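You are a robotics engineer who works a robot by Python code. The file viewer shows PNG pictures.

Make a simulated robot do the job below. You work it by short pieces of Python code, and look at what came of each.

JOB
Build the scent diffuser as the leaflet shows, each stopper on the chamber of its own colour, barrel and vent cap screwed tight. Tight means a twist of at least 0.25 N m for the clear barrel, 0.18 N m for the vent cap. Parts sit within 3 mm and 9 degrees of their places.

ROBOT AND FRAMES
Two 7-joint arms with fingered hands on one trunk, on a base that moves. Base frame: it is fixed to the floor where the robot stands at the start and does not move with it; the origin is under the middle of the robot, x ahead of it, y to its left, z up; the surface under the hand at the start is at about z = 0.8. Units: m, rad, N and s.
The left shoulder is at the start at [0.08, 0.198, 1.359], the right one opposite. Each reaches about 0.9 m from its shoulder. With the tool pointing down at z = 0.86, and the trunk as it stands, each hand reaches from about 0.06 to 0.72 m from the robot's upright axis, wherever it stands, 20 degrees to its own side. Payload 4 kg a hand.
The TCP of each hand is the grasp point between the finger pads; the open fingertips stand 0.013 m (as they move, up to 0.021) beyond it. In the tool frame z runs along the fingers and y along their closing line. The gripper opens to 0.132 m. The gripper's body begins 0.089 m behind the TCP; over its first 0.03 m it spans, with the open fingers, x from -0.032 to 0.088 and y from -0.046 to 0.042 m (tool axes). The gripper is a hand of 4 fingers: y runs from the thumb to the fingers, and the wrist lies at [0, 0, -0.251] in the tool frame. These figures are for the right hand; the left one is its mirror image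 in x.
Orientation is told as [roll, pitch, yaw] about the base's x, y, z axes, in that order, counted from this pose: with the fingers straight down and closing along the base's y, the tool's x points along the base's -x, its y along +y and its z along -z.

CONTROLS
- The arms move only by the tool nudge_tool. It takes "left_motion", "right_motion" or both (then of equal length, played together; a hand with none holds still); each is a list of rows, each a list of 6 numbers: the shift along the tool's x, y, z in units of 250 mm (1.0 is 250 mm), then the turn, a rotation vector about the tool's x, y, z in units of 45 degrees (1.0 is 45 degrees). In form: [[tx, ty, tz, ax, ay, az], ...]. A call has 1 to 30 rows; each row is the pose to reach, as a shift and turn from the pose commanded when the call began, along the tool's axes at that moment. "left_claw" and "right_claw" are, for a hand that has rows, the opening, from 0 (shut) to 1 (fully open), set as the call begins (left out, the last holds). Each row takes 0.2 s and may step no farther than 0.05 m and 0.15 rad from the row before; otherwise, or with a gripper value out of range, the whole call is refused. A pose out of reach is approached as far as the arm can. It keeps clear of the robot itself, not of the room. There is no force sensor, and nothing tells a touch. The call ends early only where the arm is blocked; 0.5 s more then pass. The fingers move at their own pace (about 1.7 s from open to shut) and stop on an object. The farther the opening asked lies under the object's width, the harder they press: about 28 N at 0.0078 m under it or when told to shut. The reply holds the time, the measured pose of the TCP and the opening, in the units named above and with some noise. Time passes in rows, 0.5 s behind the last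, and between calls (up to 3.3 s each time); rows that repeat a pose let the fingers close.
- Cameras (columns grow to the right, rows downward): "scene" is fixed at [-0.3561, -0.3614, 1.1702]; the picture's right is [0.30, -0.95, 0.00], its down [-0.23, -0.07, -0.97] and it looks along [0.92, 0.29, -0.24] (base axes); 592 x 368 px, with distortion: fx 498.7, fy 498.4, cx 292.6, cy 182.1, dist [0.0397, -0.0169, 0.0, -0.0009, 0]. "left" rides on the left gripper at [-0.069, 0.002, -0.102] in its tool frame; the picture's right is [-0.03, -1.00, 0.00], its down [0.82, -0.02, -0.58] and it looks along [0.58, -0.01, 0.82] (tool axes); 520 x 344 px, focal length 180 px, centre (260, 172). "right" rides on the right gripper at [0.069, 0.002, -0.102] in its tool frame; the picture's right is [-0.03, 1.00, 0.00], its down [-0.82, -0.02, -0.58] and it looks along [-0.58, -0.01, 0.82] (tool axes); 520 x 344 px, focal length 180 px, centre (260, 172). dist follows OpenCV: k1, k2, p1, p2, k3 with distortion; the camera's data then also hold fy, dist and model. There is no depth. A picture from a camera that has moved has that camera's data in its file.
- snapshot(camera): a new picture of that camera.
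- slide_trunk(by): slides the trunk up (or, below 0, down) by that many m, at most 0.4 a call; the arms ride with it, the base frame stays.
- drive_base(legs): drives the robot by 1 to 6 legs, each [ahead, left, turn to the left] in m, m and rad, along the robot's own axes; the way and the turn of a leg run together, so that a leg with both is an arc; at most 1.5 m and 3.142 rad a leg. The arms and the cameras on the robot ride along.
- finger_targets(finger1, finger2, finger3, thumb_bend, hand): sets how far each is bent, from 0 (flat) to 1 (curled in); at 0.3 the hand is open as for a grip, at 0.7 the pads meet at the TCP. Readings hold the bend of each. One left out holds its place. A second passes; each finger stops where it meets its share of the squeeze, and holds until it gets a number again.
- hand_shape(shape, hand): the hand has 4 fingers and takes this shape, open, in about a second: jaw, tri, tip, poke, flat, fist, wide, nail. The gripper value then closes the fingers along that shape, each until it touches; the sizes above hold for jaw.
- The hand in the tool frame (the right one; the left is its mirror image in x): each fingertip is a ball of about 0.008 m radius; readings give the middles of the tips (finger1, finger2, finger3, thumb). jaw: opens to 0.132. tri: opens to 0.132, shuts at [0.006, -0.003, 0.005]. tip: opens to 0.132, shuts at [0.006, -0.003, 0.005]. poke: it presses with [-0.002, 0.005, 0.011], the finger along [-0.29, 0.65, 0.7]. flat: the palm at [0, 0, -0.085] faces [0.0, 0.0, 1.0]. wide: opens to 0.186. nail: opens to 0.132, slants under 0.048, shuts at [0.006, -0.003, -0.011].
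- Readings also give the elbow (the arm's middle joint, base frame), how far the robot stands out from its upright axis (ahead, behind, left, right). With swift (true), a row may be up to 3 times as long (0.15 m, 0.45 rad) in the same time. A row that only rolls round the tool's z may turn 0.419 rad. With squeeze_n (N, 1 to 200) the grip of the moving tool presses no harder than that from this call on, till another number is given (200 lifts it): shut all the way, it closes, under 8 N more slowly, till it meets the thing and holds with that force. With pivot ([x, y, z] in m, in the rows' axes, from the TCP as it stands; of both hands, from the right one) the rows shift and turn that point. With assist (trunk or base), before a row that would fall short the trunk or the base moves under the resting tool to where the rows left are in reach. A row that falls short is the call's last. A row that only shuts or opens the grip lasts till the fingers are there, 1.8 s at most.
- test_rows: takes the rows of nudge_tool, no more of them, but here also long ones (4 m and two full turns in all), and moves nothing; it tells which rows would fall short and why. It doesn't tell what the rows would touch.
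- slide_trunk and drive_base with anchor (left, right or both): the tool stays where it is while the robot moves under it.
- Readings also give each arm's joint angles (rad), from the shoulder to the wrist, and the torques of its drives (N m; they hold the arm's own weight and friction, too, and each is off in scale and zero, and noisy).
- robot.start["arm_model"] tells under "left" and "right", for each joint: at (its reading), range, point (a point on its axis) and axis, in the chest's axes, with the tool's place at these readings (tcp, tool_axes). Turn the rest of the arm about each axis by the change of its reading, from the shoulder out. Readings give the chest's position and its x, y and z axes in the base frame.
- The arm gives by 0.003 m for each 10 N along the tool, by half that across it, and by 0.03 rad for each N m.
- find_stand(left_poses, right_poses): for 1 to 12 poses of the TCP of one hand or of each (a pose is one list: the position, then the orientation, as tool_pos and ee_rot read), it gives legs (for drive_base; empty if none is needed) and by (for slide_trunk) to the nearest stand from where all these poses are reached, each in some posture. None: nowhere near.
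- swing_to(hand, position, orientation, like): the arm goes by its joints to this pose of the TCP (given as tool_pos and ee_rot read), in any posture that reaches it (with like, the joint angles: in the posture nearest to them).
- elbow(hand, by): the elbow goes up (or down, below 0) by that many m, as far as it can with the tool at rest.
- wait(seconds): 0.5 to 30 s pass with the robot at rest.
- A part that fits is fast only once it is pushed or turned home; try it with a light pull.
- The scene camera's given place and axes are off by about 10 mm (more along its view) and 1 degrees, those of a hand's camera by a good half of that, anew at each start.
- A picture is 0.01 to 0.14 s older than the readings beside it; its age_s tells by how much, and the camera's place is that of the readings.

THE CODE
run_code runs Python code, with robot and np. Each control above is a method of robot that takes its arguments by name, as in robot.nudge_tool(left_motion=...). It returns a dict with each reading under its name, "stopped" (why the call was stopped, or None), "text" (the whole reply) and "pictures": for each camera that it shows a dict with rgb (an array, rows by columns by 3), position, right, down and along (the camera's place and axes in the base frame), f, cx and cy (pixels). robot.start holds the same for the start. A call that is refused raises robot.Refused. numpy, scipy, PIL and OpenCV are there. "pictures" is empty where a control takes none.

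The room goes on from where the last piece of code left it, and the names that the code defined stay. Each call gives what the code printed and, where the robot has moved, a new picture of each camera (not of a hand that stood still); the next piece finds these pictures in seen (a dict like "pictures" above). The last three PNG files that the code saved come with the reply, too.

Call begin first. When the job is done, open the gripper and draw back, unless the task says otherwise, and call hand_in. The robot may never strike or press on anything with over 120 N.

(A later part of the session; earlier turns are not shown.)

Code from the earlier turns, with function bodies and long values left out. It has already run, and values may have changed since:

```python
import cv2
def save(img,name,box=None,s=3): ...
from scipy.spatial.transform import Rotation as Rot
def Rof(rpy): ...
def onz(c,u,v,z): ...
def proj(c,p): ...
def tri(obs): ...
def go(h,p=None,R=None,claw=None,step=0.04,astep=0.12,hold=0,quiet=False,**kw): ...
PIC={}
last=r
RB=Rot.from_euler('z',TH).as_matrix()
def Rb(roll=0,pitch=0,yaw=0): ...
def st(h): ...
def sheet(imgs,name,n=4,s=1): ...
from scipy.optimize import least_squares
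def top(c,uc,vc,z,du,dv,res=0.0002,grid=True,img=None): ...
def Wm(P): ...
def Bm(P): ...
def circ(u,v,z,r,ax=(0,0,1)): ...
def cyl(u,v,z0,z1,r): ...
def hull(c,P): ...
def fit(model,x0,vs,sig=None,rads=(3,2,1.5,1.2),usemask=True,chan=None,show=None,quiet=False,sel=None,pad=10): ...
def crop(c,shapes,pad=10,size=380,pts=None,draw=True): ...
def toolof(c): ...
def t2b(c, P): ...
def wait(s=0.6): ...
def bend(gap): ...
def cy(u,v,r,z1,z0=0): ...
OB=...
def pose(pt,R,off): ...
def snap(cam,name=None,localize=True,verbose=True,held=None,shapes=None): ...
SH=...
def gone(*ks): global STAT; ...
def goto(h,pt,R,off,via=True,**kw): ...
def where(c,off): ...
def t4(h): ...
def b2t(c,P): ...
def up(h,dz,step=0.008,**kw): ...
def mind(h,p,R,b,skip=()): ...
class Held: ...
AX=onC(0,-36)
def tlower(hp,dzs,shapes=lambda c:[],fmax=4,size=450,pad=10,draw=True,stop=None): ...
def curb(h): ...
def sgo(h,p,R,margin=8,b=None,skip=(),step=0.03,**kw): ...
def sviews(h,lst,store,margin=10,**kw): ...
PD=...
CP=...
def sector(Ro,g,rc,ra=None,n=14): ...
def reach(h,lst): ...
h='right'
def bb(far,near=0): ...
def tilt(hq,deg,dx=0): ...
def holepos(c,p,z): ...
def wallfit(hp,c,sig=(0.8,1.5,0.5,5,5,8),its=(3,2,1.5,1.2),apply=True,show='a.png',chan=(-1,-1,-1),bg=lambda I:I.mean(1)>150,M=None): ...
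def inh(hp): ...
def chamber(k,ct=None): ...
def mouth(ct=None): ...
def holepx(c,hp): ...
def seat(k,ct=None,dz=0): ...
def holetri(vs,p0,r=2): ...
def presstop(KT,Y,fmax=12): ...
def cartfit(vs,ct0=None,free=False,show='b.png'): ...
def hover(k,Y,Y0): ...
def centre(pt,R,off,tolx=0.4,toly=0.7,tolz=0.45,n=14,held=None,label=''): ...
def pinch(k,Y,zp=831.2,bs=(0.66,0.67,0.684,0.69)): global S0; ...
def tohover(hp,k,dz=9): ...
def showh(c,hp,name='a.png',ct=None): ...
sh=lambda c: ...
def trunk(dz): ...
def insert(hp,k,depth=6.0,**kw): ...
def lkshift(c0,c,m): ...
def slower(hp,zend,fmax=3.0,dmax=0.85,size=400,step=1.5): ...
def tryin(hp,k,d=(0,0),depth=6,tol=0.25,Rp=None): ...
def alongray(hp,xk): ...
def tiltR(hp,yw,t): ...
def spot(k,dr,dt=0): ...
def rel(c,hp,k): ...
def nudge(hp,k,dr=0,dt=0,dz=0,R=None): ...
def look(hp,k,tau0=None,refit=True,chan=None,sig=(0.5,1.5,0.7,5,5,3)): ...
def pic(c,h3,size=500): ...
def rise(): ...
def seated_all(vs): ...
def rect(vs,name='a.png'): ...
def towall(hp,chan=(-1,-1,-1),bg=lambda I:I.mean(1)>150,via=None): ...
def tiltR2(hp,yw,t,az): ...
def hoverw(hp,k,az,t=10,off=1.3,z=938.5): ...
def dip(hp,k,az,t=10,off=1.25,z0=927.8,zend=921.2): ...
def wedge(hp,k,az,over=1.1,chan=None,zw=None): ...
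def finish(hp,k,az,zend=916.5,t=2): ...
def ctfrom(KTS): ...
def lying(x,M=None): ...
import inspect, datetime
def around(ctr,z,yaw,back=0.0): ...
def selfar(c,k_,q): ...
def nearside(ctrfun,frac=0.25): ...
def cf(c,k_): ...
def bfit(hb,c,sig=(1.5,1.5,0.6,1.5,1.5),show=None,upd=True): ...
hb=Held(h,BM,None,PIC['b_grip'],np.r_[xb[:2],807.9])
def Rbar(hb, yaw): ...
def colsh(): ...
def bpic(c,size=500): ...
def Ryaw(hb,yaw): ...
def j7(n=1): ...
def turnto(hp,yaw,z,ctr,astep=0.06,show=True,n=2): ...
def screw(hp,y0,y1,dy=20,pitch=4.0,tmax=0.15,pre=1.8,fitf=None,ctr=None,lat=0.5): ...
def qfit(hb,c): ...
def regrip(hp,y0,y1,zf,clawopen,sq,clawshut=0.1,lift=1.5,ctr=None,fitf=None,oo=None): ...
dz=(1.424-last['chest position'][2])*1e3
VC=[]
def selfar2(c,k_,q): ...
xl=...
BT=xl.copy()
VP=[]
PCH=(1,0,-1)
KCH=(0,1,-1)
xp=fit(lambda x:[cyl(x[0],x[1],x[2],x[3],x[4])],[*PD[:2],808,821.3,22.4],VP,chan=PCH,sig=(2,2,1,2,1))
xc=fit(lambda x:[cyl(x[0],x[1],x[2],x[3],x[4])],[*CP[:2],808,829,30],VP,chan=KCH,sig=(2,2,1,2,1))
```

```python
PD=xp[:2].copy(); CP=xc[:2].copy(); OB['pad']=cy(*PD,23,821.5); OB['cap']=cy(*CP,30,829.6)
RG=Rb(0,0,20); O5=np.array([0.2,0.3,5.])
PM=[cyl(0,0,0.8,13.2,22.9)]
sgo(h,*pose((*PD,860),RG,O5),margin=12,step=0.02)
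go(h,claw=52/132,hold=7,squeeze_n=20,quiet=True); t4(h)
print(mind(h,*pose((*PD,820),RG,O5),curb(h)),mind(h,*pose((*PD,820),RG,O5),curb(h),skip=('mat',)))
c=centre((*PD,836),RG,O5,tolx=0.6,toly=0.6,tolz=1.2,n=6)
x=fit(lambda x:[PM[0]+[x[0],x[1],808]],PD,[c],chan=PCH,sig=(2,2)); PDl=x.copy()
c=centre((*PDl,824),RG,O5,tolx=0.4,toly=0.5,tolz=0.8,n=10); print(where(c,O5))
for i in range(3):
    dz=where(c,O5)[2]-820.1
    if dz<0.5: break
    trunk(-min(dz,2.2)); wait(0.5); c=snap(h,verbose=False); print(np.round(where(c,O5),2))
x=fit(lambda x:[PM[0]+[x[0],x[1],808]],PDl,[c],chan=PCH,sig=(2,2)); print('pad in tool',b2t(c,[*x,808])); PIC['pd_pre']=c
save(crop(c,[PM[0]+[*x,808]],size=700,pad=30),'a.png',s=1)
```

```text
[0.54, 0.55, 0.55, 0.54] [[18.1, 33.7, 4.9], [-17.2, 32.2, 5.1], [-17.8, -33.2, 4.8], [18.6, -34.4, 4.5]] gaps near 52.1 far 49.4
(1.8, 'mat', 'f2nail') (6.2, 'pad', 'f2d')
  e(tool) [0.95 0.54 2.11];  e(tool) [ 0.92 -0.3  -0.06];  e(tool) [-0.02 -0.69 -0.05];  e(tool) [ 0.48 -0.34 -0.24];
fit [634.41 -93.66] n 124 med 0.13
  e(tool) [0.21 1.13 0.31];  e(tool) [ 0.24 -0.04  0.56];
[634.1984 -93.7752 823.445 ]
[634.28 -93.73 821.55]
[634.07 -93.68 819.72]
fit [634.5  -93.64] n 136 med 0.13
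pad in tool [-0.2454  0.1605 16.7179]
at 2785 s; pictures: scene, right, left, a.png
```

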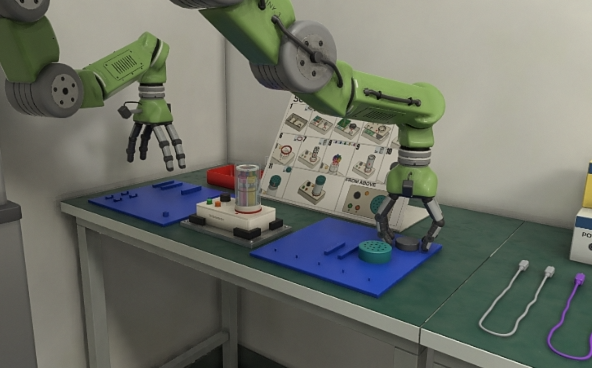

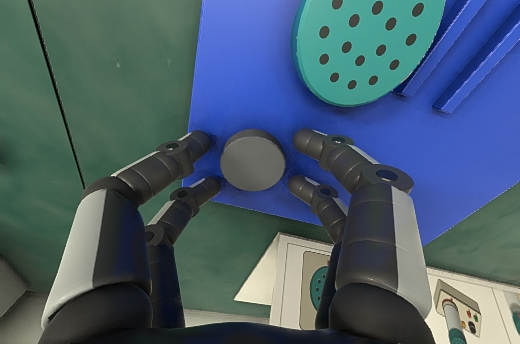

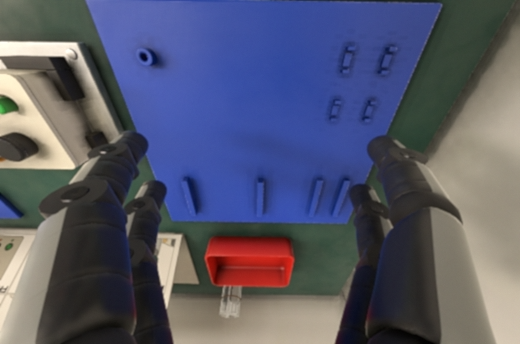

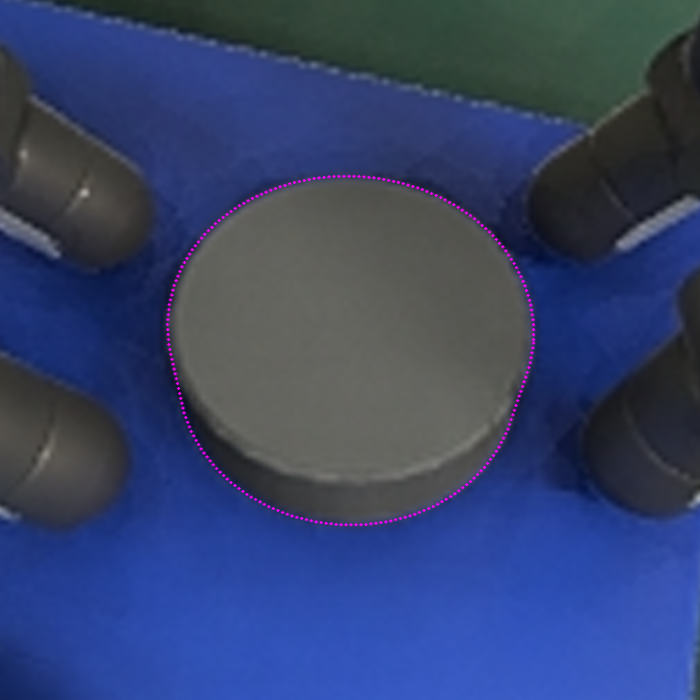

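```python
go(h,claw=20/132,hold=7,squeeze_n=6,quiet=True); wait(0.8); t4(h)
c=snap(h,verbose=False); x=fit(lambda x:[PM[0]+[x[0],x[1],808]],PDl,[c],chan=PCH,sig=(2,2)); hd=Held(h,PM,PCH,c,np.r_[x,808]); print(hd.o); ims=[crop(c,[t2b(c,hd.pts()[0])],size=700,pad=24)]
gone('pad'); trunk(3); wait(0.5); trunk(3); wait(0.5); up(h,12,step=0.004); wait(0.6); t4(h)
c=snap(h,verbose=False,held=hd.mask()); PIC['pd_lift']=c
x=fit(lambda x:[t2b(c,P) for P in hd.pts(np.r_[x,0])],np.zeros(5),[c],sig=(1.5,1.5,1,2,2),chan=PCH); ims.append(crop(c,[t2b(c,hd.pts()[0])],size=700,pad=24)); sheet(ims,'a.png',2)
```

```text
[0.62, 0.62, 0.62, 0.61] [[17.8, 22.1, 4.5], [-17.4, 21.5, 5.3], [-18.2, -21.8, 5.5], [18.9, -22.6, 4.8]] gaps near 28.7 far 27.3
fit [634.55 -93.41] n 64 med 0.18
[-0.3743  0.3683 16.7169]
    [0.62, 0.62, 0.62, 0.61] [[17.8, 22.1, 4.5], [-17.4, 21.5, 5.3], [-18.2, -21.8, 5.5], [18.9, -22.6, 4.8]] gaps near 28.7 far 27.3
fit [-0.26  0.    0.41  0.22  0.12] n 63 med 0.15
at 2792 s; pictures: scene, right, left, a.png
```

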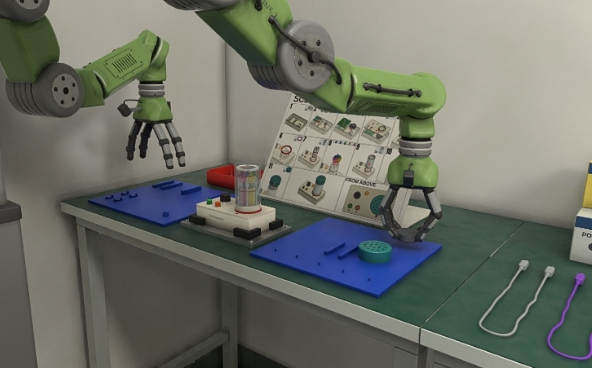

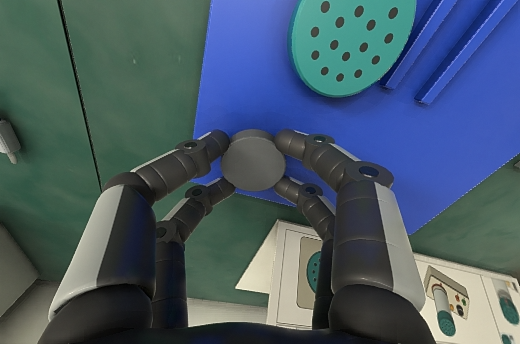

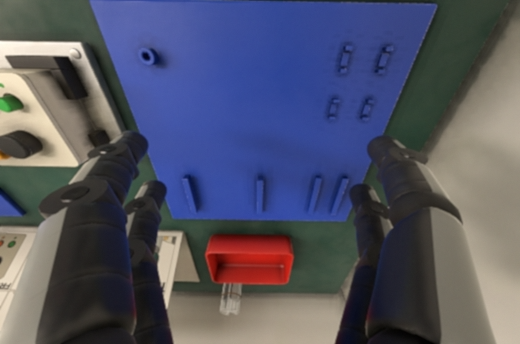

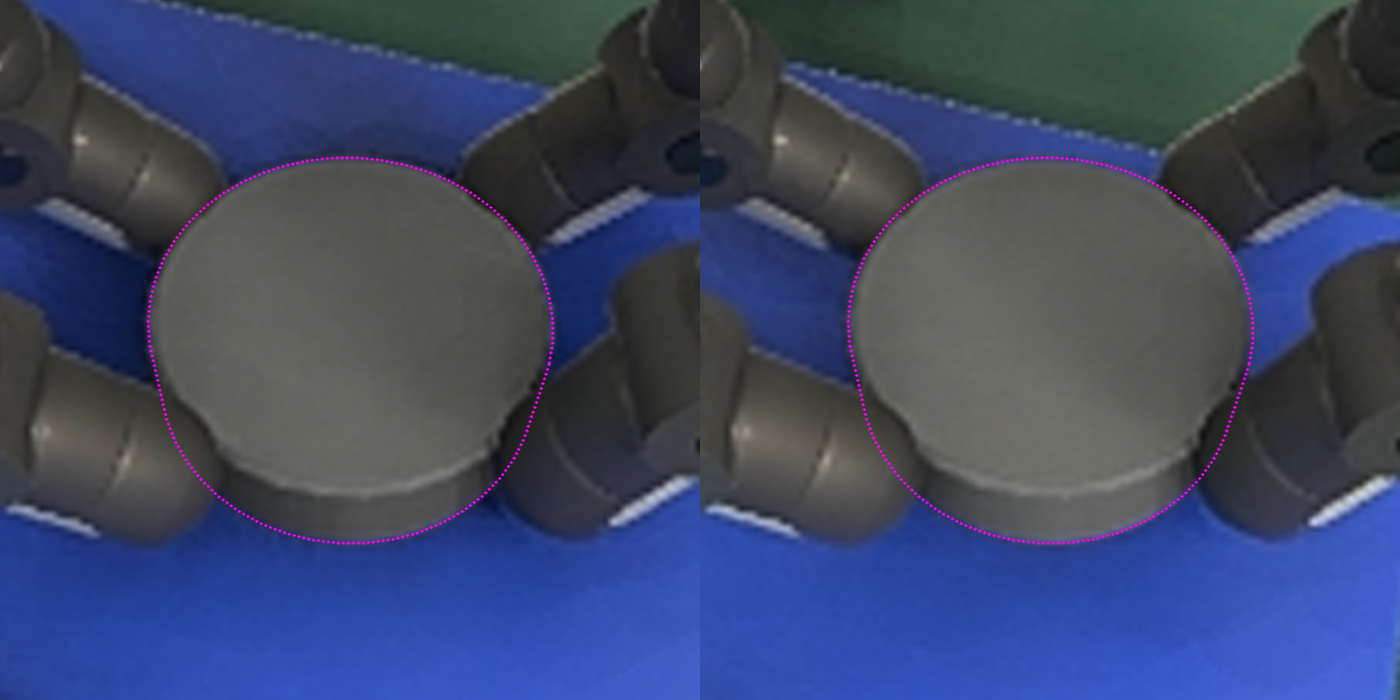

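```python
Rd=Rbar(hd,20)
up(h,110,step=0.02); goto(h,(600,10,975),Rd,hd.o,step=0.02); goto(h,(*BT[:2],975),Rd,hd.o,step=0.02); wait(0.6); t4(h); st(h)
def rimsh(): return [circ(*BT[:2],948,26.7),circ(*BT[:2],942,24.13)]
c0=snap(h,held=hd.mask())
x=fit(lambda x:[t2b(c0,P) for P in hd.pts(np.r_[x,0])],np.zeros(5),[c0],sig=(1.5,1.5,1,2,2),chan=None,rads=(1.5,1.2,1))
c=centre((*BT[:2],953),Rd,hd.o,tolx=0.5,toly=0.5,tolz=1.0,held=hd.mask(),n=12); hd.state(c)
sheet([crop(cc,[t2b(cc,hd.pts()[0])]+rimsh()+colsh()[1:2],size=750,pad=14) for cc in (c0,c)],'a.png',2); print(last['chest position'])
```

```text
[0.62, 0.62, 0.62, 0.6] [[17.8, 22.1, 4.5], [-17.3, 21.6, 3.4], [-18.2, -21.8, 5.5], [19.7, -22.0, 5.3]] gaps near 28.1 far 27.5
right uvz [0.5168 0.2145 0.9914] rpy [ 0.3  0.1 19.9] w 0.0321 err mm [ 1.9 -0.1 -0.3] deg [ 0.2  0.  -0.1] q [-0.49 -0.16  0.88  1.23  2.13  2.55  0.68]
loc right pts 199 / 224 edges 108 / 148 shift [-0.6 -0.6  0.3] [-0.7  0.1 -0.5]
fit [ 0.42  0.19 -0.13  2.12 -1.36] n 59 med 0.2
  e(tool) [-1.06  0.96 -0.2 ];  e(tool) [-0.75 -0.21 -0.34];  e(tool) [ 0.03  0.38 -0.16];
part at [514.99 215.41 953.16] rot [0.23 0.04 0.03]
[0.1452, 0.1852, 1.4308]
at 2804 s; pictures: scene, right, a.png
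```

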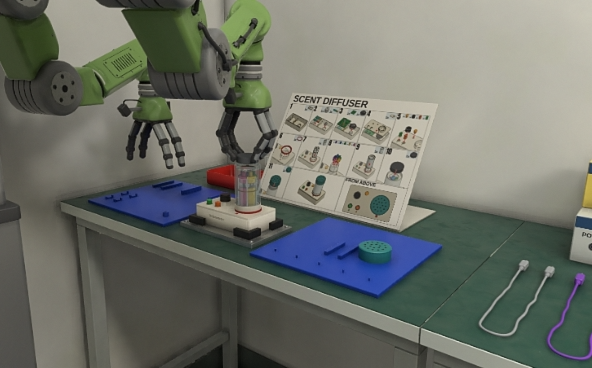

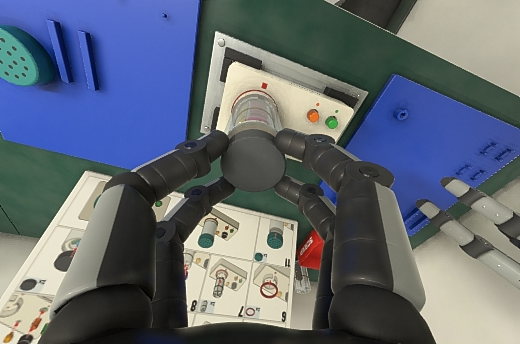

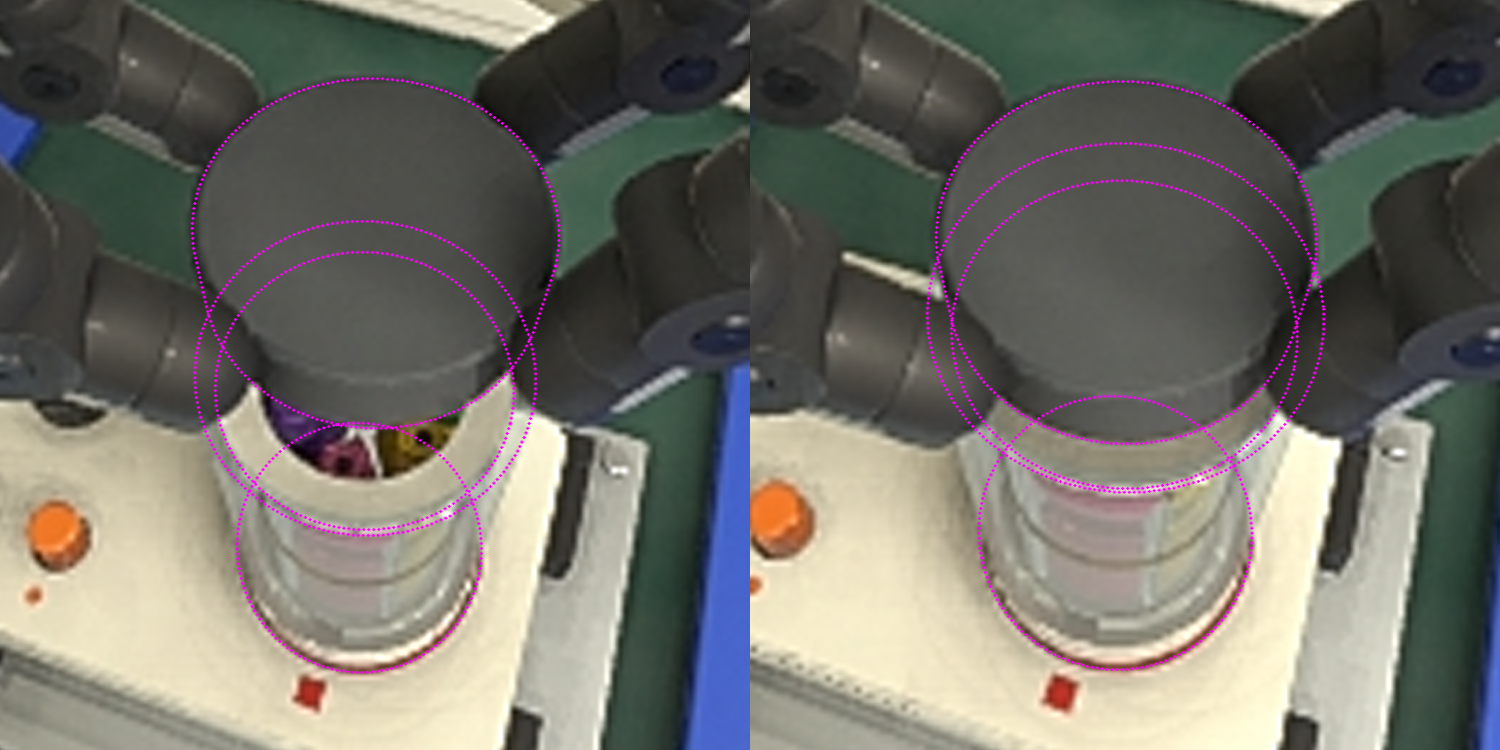

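```python
c=tlower(hd,[2,1.5,1.5,1.2,1.2,1.0,1.0,1.0],lambda c:rimsh()[:1],fmax=2.8,size=380,stop=lambda c:where(c,hd.o)[2]<945.0); t4(h)
x=fit(lambda x:[t2b(c,P) for P in hd.pts(np.r_[x,0])],np.zeros(5),[c],sig=(1.5,1.5,1,2,2),chan=None,rads=(1.5,1.2,1),show='b.png',pad=20)
```

```text
dz 2 defl [ 0.1 -0.   0.3] F [ 0.8  0.7 -0.6] part at [515.12 215.44 951.42] rot [ 0.24 -0.03  0.03]
dz 1.5 defl [0.3 0.1 0.1] F [ 0.5  0.5 -0.2] part at [515.3  215.61 949.76] rot [ 0.22 -0.02  0.03]
dz 1.5 defl [-0.1 -0.4  0.4] F [0.3 0.3 1.2] part at [514.93 215.11 948.54] rot [0.25 0.02 0.04]
dz 1.2 defl [ 0.6  0.  -0.5] F [0.6 0.5 0.3] part at [515.57 215.48 946.51] rot [ 0.2  -0.02 -0.01]
dz 1.2 defl [1.  0.1 0.3] F [ 0.6  0.7 -0.4] part at [515.94 215.6  946.09] rot [0.22 0.02 0.01]
dz 1.0 defl [ 0.2 -0.5  0. ] F [ 0.1 -0.3  1.4] part at [515.18 214.96 944.81] rot [ 0.21 -0.1  -0.02]
    [0.62, 0.62, 0.62, 0.61] [[18.4, 22.1, 3.6], [-17.6, 21.5, 3.7], [-18.3, -22.2, 4.0], [18.6, -22.1, 4.1]] gaps near 28.2 far 27.7
fit [-0.21  0.25  0.31  0.69 -1.26] n 57 med 0.19
at 2812 s; pictures: scene, right, left, a.png, b.png
```

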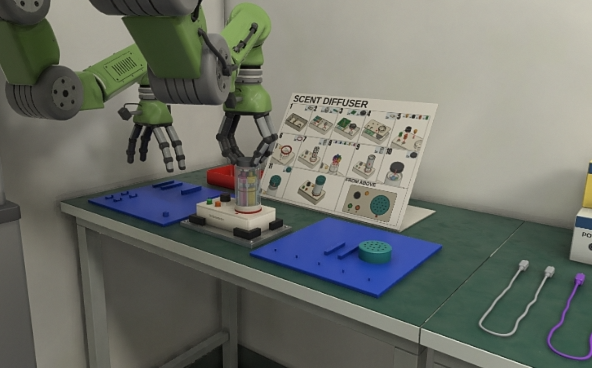

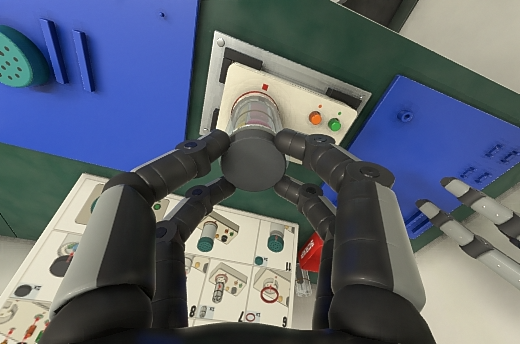

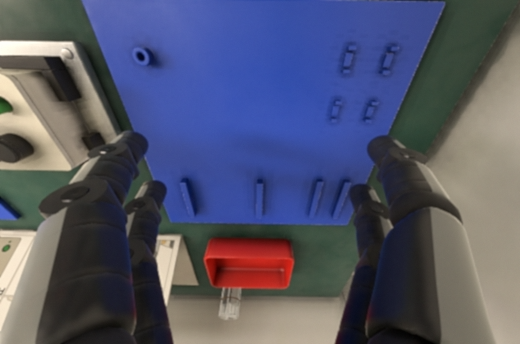

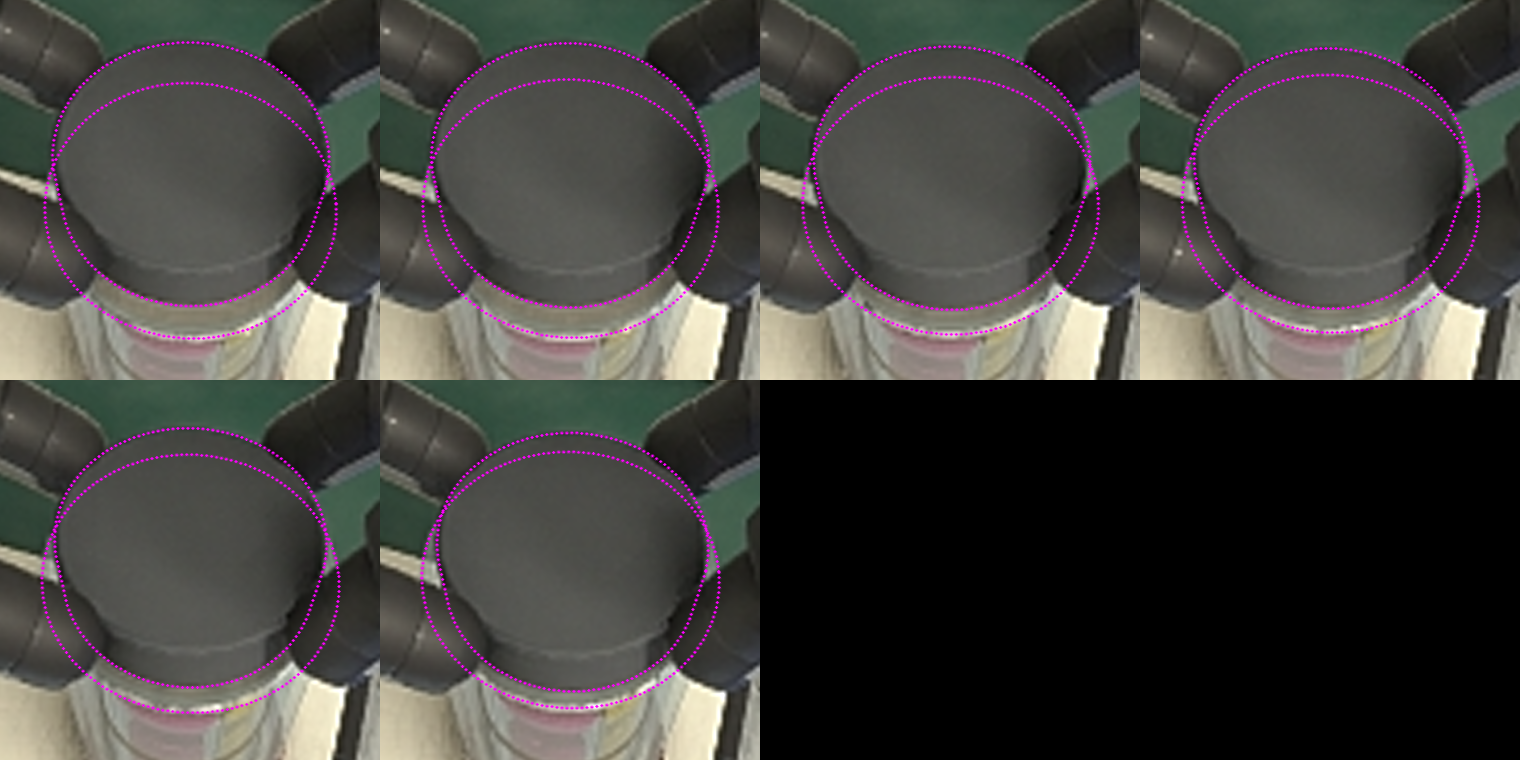

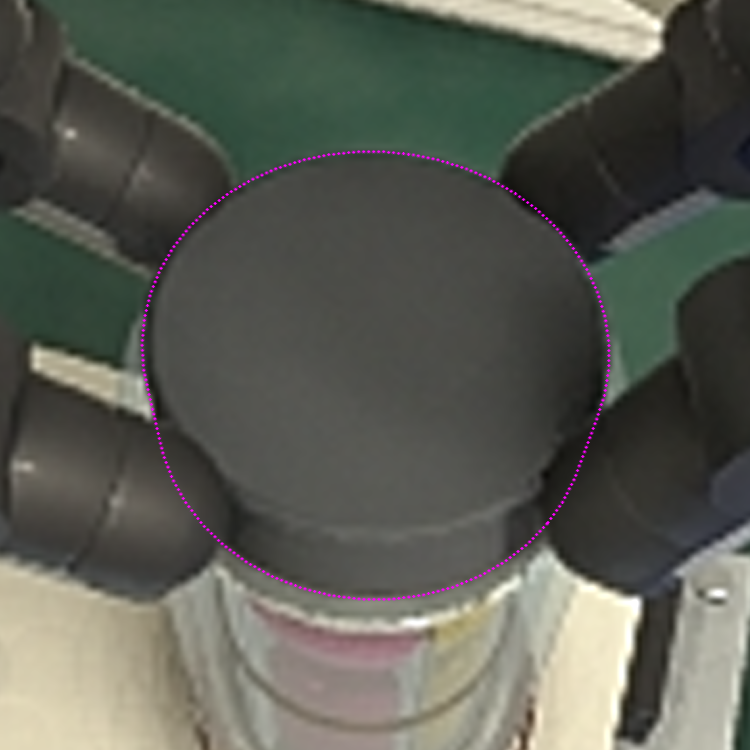

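```python
c=tlower(hd,[0.9],lambda c:rimsh()[:1],fmax=2.8,size=380)
go(h,claw=50/132,hold=7,squeeze_n=12,quiet=True); wait(0.6); t4(h)
c=snap(h,verbose=False); up(h,10,step=0.004); up(h,15,step=0.008); go(h,claw=1.0,hold=6,squeeze_n=20,quiet=True)
OB['padin']=cy(*BT[:2],23,955.5)
VD=[]; sviews(h,[around(AX,975,10),around(AX,975,100),around(AX,975,-70)],VD,margin=12)
def selfar3(c,k_,q):
    cl=proj(c,Wm(np.r_[BT[:2],955.])); return q[:,1]>cl[1]-6
xq=fit(lambda x:[circ(x[0],x[1],x[2],22.9)],[*BT[:2],955.2],VD,chan=None,sig=(2,2,2),sel=selfar3,rads=(2,1.5,1.2))
sheet([crop(c,[circ(*xq,22.9),circ(*BT[:2],948,26.7)],size=500,pad=14) for c in VD]+[crop(c,[circ(*xq,22.9),circ(*BT[:2],948,26.7)],size=500,pad=14,draw=False) for c in VD],'a.png',3)
```

```text
dz 0.9 defl [ 0.5 -0.6  0.7] F [-1.2 -1.   3.2] part at [515.59 214.87 944.61] rot [ 0.15 -0.17 -0.05]
    [0.55, 0.55, 0.55, 0.55] [[17.9, 32.2, 5.2], [-18.3, 32.5, 4.5], [-17.6, -32.9, 4.6], [18.7, -32.1, 4.9]] gaps near 48.3 far 49.4
Traceback (most recent call last):
  File "code294", line 5, in <module>
    VD=[]; sviews(h,[around(AX,975,10),around(AX,975,100),around(AX,975,-70)],VD,margin=12)
           ~~~~~~^^^^^^^^^^^^^^^^^^^^^^^^^^^^^^^^^^^^^^^^^^^^^^^^^^^^^^^^^^^^^^^^^^^^^^^^^^
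  File "code143", line 26, in sviews
    if sgo(h,B2W(*uvz),Rb(*rpy),margin) is None: print('skip',uvz,rpy); continue
                       ~~^^^^^^
  File "code9", line 3, in Rb
    def Rb(roll=0,pitch=0,yaw=0): return RB@Rd(roll,pitch,yaw)
                                            ~~^^^^^^^^^^^^^^^^
TypeError: 'numpy.ndarray' object is not callable
at 2821 s; pictures: scene, right, a.png
```

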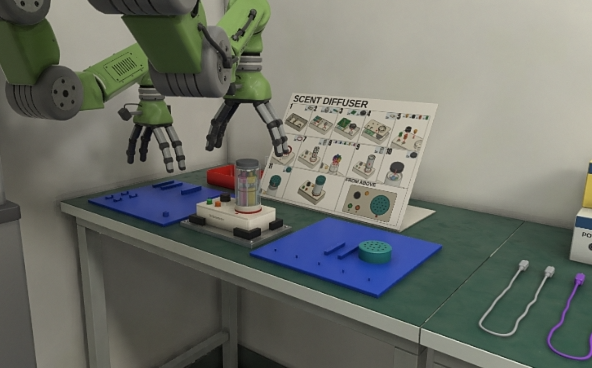

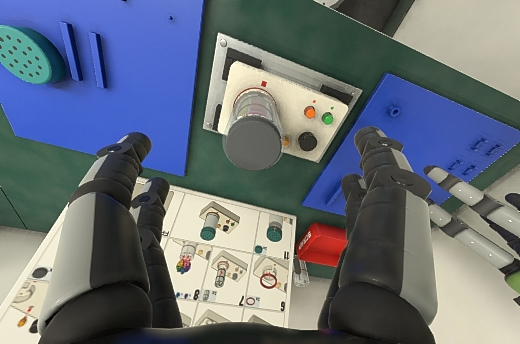

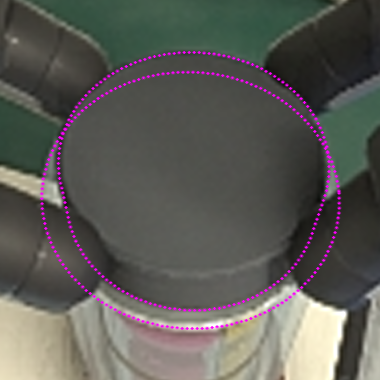

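```python
def Rd(roll=0,pitch=0,yaw=0): return Rof(np.radians([roll,pitch,yaw]))
assert np.allclose(Rb(0,0,20),RG)
VD=[]; sviews(h,[around(AX,975,10),around(AX,975,100),around(AX,975,-70)],VD,margin=12)
def selfar3(c,k_,q):
    cl=proj(c,Wm(np.r_[BT[:2],955.])); return q[:,1]>cl[1]-6
xq=fit(lambda x:[circ(x[0],x[1],x[2],22.9)],[*BT[:2],955.2],VD,chan=None,sig=(2,2,2),sel=selfar3,rads=(2,1.5,1.2))
sheet([crop(c,[circ(*xq,22.9),circ(*BT[:2],948,26.7)],size=500,pad=14) for c in VD]+[crop(c,[circ(*xq,22.9),circ(*BT[:2],948,26.7)],size=500,pad=14,draw=False) for c in VD],'a.png',3)
```

```text
loc right pts 264 / 301 edges 251 / 315 shift [0.5 0.1 0.1] [-1.2  0.7 -0.5]
loc right pts 43 / 56 edges 282 / 331 shift [-0.4  0.2  0.3] [-0.1  0.  -0.4]
loc right pts 63 / 87 edges 374 / 460 shift [-0.3  0.1 -0.1] [0.1 0.8 0.2]
fit [513.88 214.8  955.26] n 178 med 0.25
at 2832 s; pictures: scene, right, a.png
```

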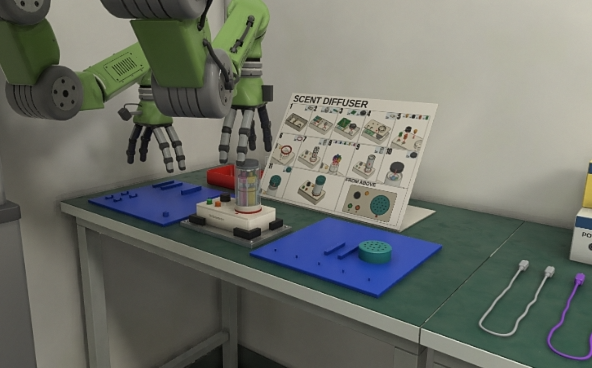

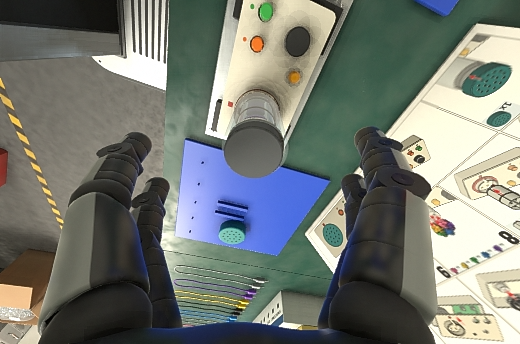

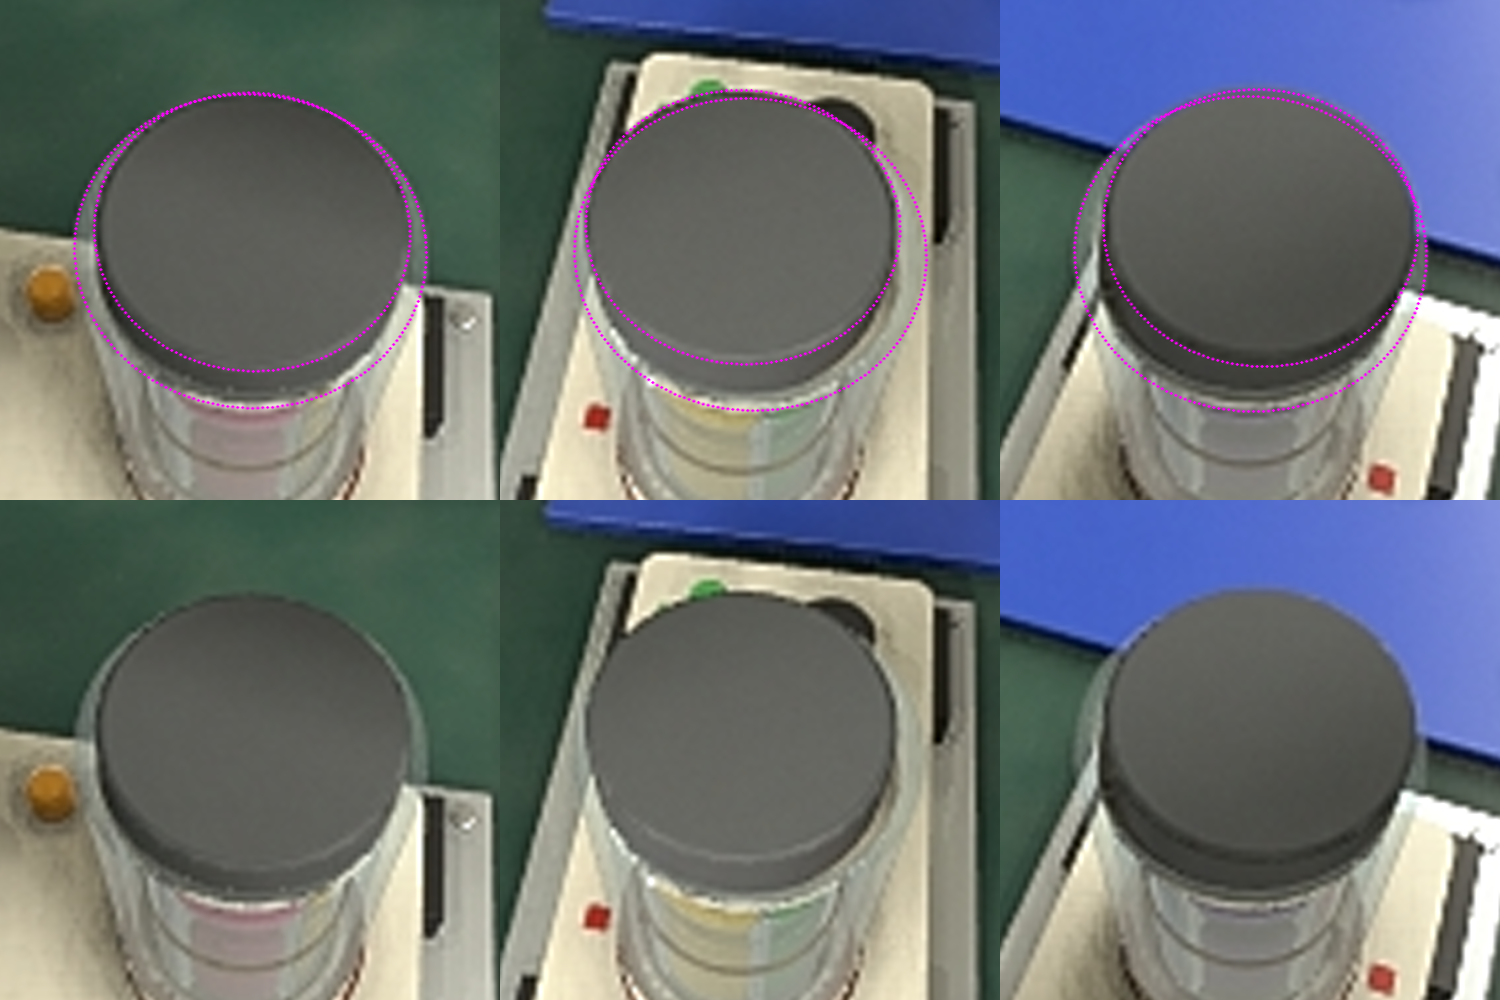

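```python
from scipy.ndimage import label as _lab, center_of_mass as _com
def capholes(c,ctr,R=np.eye(3),ztop=21.6,rmax=23):
    H=hull(c,circ(0,0,ztop,rmax)@R.T+ctr); m=np.zeros((344,520),np.uint8); cv2.fillConvexPoly(m,np.round(H).astype(np.int32),1)
    G=c['rgb'][...,1].astype(float); bgv=cv2.medianBlur(c['rgb'][...,1].copy(),11).astype(float); D=np.clip(1-G/np.maximum(bgv,1),0,1)
    L,n=_lab((D>0.3)&(m>0)); out=[]
    for i in range(1,n+1):
        mk=L==i
        if not 3<=mk.sum()<=70: continue
        mk=cv2.dilate(mk.astype(np.uint8),np.ones((3,3),np.uint8))>0; y,x=_com(np.clip(D-0.08,0,1)*mk); out.append((x,y))
    return np.array(out)
HQ=[capholes(c,np.r_[CP,808]) for c in VP[3:]]; print([len(q) for q in HQ])
def hmodel(r1,r2,z,a1=0,a2=0): 
    A=np.radians(np.arange(12)*30+a1); B=np.radians(np.arange(6)*60+a2)
    return np.vstack([np.c_[r1*np.cos(A),r1*np.sin(A),np.full(12,z)],np.c_[r2*np.cos(B),r2*np.sin(B),np.full(6,z)]])
P=np.array([Bm(onz(VP[4],*q,Wm((0,0,829.6))[2])) for q in HQ[1]])[:,:2]-CP; rr=np.linalg.norm(P,axis=1); an=np.degrees(np.arctan2(P[:,1],P[:,0])); print(np.round(rr,1),np.round(an))
a1=np.degrees(np.angle(np.exp(12j*np.radians(an[rr>14])).mean()))/12; a2=np.degrees(np.angle(np.exp(6j*np.radians(an[rr<14])).mean()))/6
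def res(x):
    M=hmodel(x[3],x[4],x[2],x[5],x[6])+[x[0],x[1],0]; r=[]
    for c,Q in zip(VP[3:],HQ):
        p=proj(c,Wm(M)); r+=[q-p[np.linalg.norm(p-q,axis=1).argmin()] for q in Q]
    return np.ravel(r)
s=least_squares(res,[*CP,829.6,rr[rr>14].mean(),rr[rr<14].mean(),a1,a2]); XH=s.x; print(np.round(XH,2),np.std(s.fun))
for yw in (90,100,-80): print(yw,mind(h,*pose((*CP,821),Rb(0,0,yw),O5),[bend(68)]*4,skip=('mat',)),mind(h,*pose((*CP,821),Rb(0,0,yw),O5),[bend(68)]*4,skip=('mat','cap')))
```

```text
[18, 18, 18]
[18.7 18.8 18.7 18.9  8.7 18.9  8.9  8.9 19.1 19.   9.2  9.1 19.3  9.3 19.2 19.3 19.3 19.4] [-165. -135.  164. -104. -165.  134. -103.  133.  -74.  104.  -44.   73.  -45.   15.   74.  -15.   44.   15.]
[549.2  -68.26 830.29  18.98   8.98  14.67  14.67] 0.03561029847072996
90 (7.3, 'cap', 'f1d') (14.0, 'railB', 'f2d')
100 (7.3, 'cap', 'f1d') (20.9, 'railB', 'f3d')
-80 (7.3, 'cap', 'f1d') (20.7, 'railB', 'f1d')
at 2832 s; pictures: none, as the robot has not moved
```

```python
CP=XH[:2].copy(); KH=hmodel(19,9,22.3,0,0); KM=[cyl(0,0,0.2,20.8,29.93)]
def capfit(c,ctr,R=np.eye(3),sig=(3,3,2,2,2),verbose=True):
    Q=capholes(c,ctr,R,22.3); best=None
    for a0 in (0,10,20,30,40,50):
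        def mod(x): return KH@(R@Rot.from_euler('zxy',[x[5],x[3],x[4]],degrees=True).as_matrix()).T+ctr+x[:3]
        def res(x):
            p=proj(c,Wm(mod(x))); return np.r_[np.ravel([q-p[np.linalg.norm(p-q,axis=1).argmin()] for q in Q]),x[:5]/np.array(sig)*0.05]
        s=least_squares(res,[0,0,0,0,0,a0],loss='soft_l1',f_scale=0.15,x_scale=1,diff_step=None)
        if best is None or s.cost<best.cost: best=s
    x=best.x; x[5]%=60
    if verbose: print('cap: n',len(Q),'foot',np.round(ctr+x[:3],2),'tilt',np.round(x[3:5],2),'spin %.2f'%x[5],'rms %.2f'%np.std(best.fun[:-5]))
    return x
RK=Rb(0,0,100)
sgo(h,*pose((*CP,870),RK,O5),margin=12,step=0.02)
go(h,claw=68/132,hold=6,squeeze_n=20,quiet=True); t4(h)
c=centre((*CP,846),RK,O5,tolx=0.7,toly=0.7,tolz=1.2,n=6); x=capfit(c,np.r_[CP,808]); CPl=CP+x[:2]
c=centre((*CPl,821.5),RK,O5,tolx=0.4,toly=0.5,tolz=0.8,n=10); x=capfit(c,np.r_[CPl,808]); print('cap in tool',b2t(c,np.r_[CPl,808]+x[:3])); PIC['k_pre']=c
save(crop(c,[KM[0]+np.r_[CPl,808]+x[:3]],size=700,pad=30),'a.png',s=1)
```

```text
[0.5, 0.5, 0.5, 0.49] [[17.8, 41.5, 4.8], [-17.6, 40.6, 5.5], [-17.9, -40.4, 5.4], [18.5, -43.0, 5.0]] gaps near 68.5 far 65.0
  e(tool) [-1.23  0.55  1.63];  e(tool) [ 0.5  -0.01  0.22];
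cap: n 18 foot [549.3  -68.4  808.07] tilt [-0.08 -0.19] spin 14.64 rms 0.04
  e(tool) [-0.54 -1.32 -0.74];  e(tool) [ 0.23 -0.03  0.54];
cap: n 18 foot [549.15 -68.42 808.25] tilt [-0.05  0.09] spin 14.71 rms 0.02
cap in tool [ 0.0107  0.4863 17.7017]
at 2849 s; pictures: scene, right, a.png
```

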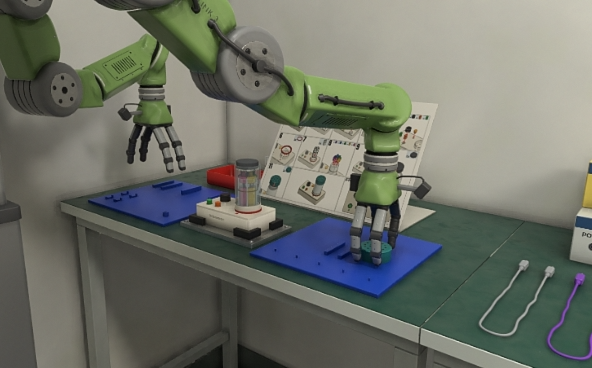

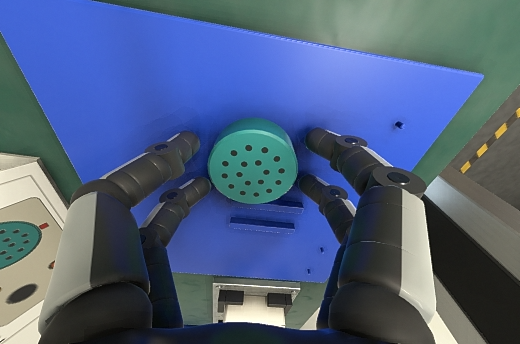

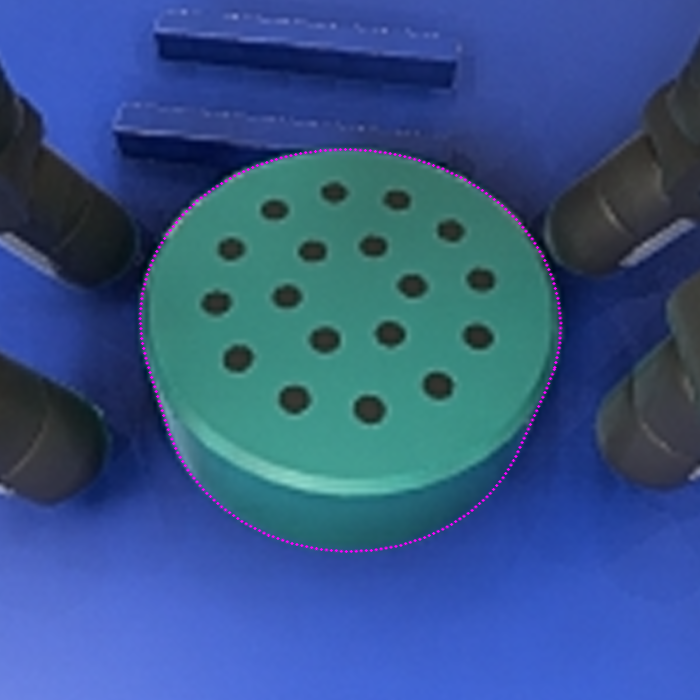

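```python
go(h,claw=0.2,hold=7,squeeze_n=12,quiet=True); wait(0.8); t4(h)
c=snap(h,verbose=False); x=capfit(c,np.r_[CPl,808]); hk=Held(h,KM,KCH,c,np.r_[CPl,808]+x[:3]); print(hk.o)
def kfit(hk,c,upd=False,verbose=False):
    p,R=toolof(c); Rp=RB.T@R@hk.R; x=capfit(c,where(c,hk.o),Rp,verbose=verbose); x[:3]=Rp.T@x[:3]
    if upd:
        hk.o=hk.o+hk.R@x[:3]; hk.R=hk.R@Rot.from_euler('xy',x[3:5],degrees=True).as_matrix(); print('foot(tool)',np.round(hk.o,2),'axis tilt',np.round(np.degrees((hk.R@[0,0,1])[:2]),2),'spin %.1f'%x[5])
    return x
gone('cap'); trunk(3); wait(0.5); up(h,20,step=0.005); wait(0.6); t4(h)
c=snap(h,verbose=False,held=hk.mask()); kfit(hk,c,upd=True,verbose=True); save(crop(c,[t2b(c,hk.pts()[0])],size=700,pad=24),'a.png',s=1)
for yw in (150,160,170): print(yw,reach(h,[pose((*BT[:2],975),Ryaw(hk,100),hk.o),pose((*BT[:2],962),Ryaw(hk,yw),hk.o),pose((*BT[:2],940),Ryaw(hk,yw),hk.o)])[:160].split('\n')[0])
```

```text
[0.57, 0.57, 0.57, 0.56] [[17.6, 30.0, 5.5], [-17.0, 29.7, 4.9], [-18.2, -29.8, 4.4], [19.4, -29.9, 4.3]] gaps near 43.9 far 43.5
cap: n 18 foot [549.05 -68.59 808.63] tilt [0.13 0.33] spin 14.53 rms 0.03
[-0.0045  0.7386 17.1178]
    [0.57, 0.57, 0.57, 0.56] [[17.6, 30.0, 5.5], [-17.0, 29.7, 4.9], [-18.0, -29.1, 5.4], [19.4, -29.9, 4.3]] gaps near 43.9 far 42.8
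cap: n 18 foot [549.26 -68.52 832.78] tilt [0.26 0.25] spin 14.60 rms 0.03
foot(tool) [-0.04  0.8  17.09] axis tilt [ 0.09 -0.25] spin 14.6
150 every row is in reach
160 every row is in reach
170 every row is in reach
at 2856 s; pictures: scene, right, a.png
```

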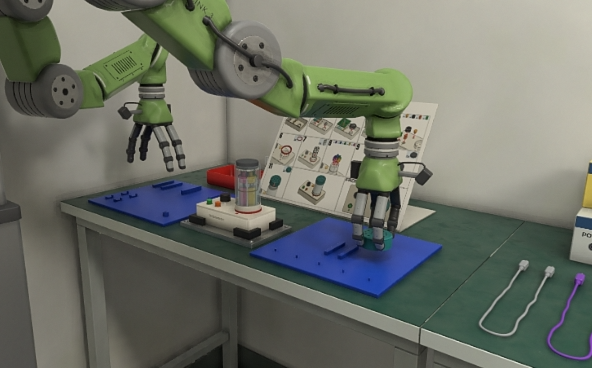

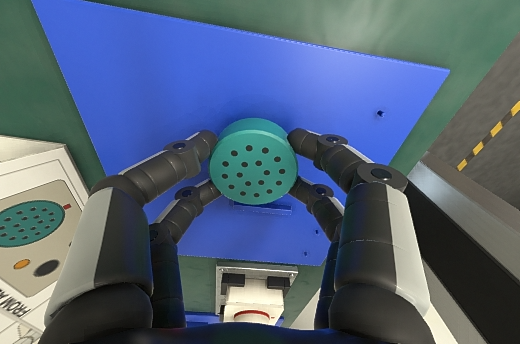

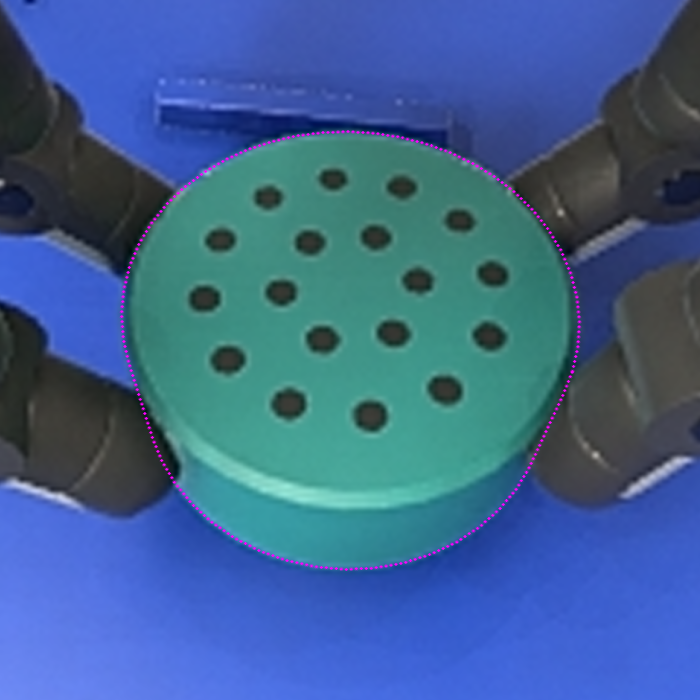

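```python
Rk=Ryaw(hk,100)
up(h,100,step=0.02); goto(h,(540,0,976),Rk,hk.o,step=0.02); goto(h,(*BT[:2],976),Rk,hk.o,step=0.02); wait(0.6); t4(h); st(h)
c0=snap(h,held=hk.mask()); kfit(hk,c0,upd=True)
YW=160; Rw=Ryaw(hk,YW)
goto(h,(*BT[:2],966),Rw,hk.o,step=0.004,astep=0.08); wait(0.5); st(h)
c=centre((*BT[:2],960),Rw,hk.o,tolx=0.8,toly=0.8,tolz=1.2,held=hk.mask(),n=6)
c=centre((*BT[:2],952.5),Rw,hk.o,tolx=0.35,toly=0.35,tolz=1.0,held=hk.mask(),n=16); hk.state(c); print(np.round(kfit(hk,c),2))
sheet([crop(cc,[t2b(cc,hk.pts()[0]),cyl(*BT[:2],865,948,26.7)]+colsh()[1:2],size=750,pad=14) for cc in (c0,c)],'a.png',2); print(last['chest position'])
```

```text
[0.57, 0.57, 0.57, 0.57] [[17.6, 30.0, 5.5], [-17.0, 29.7, 4.9], [-18.0, -29.1, 5.4], [18.5, -28.6, 5.1]] gaps near 42.6 far 42.8
right uvz [0.5146 0.2132 0.9952] rpy [-0.1 -0.2 99.8] w 0.0441 err mm [-1.2 -2.   2.1] deg [ 0.2  0.2 -0.2] q [-0.49 -0.31  1.23  0.94  2.27  2.35 -0.56]
loc right pts 71 / 91 edges 86 / 94 shift [0.3 0.  0.1] [ 0.3  0.1 -0.4]
foot(tool) [-0.05  0.71 17.29] axis tilt [-0.24  0.07] spin 15.0
right uvz [0.5162 0.216  0.9845] rpy [  0.   -0.3 159.8] w 0.0441 err mm [0.7 0.3 1.2] deg [ 0.1  0.  -0.2] q [-0.49 -0.34  1.33  0.79  2.35  2.23 -1.53]
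  e(tool) [ 0.76 -0.   -1.46];  e(tool) [-0.06 -0.26 -0.35];
  e(tool) [-0.35  0.36 -0.31];  e(tool) [-0.15  0.14  0.22];
part at [514.96 214.97 952.28] rot [ 0.04 -0.11 59.85]
[-0.09  0.    0.19  0.04 -0.03 15.18]
[0.1463, 0.1858, 1.4303]
at 2871 s; pictures: scene, right, a.png
```

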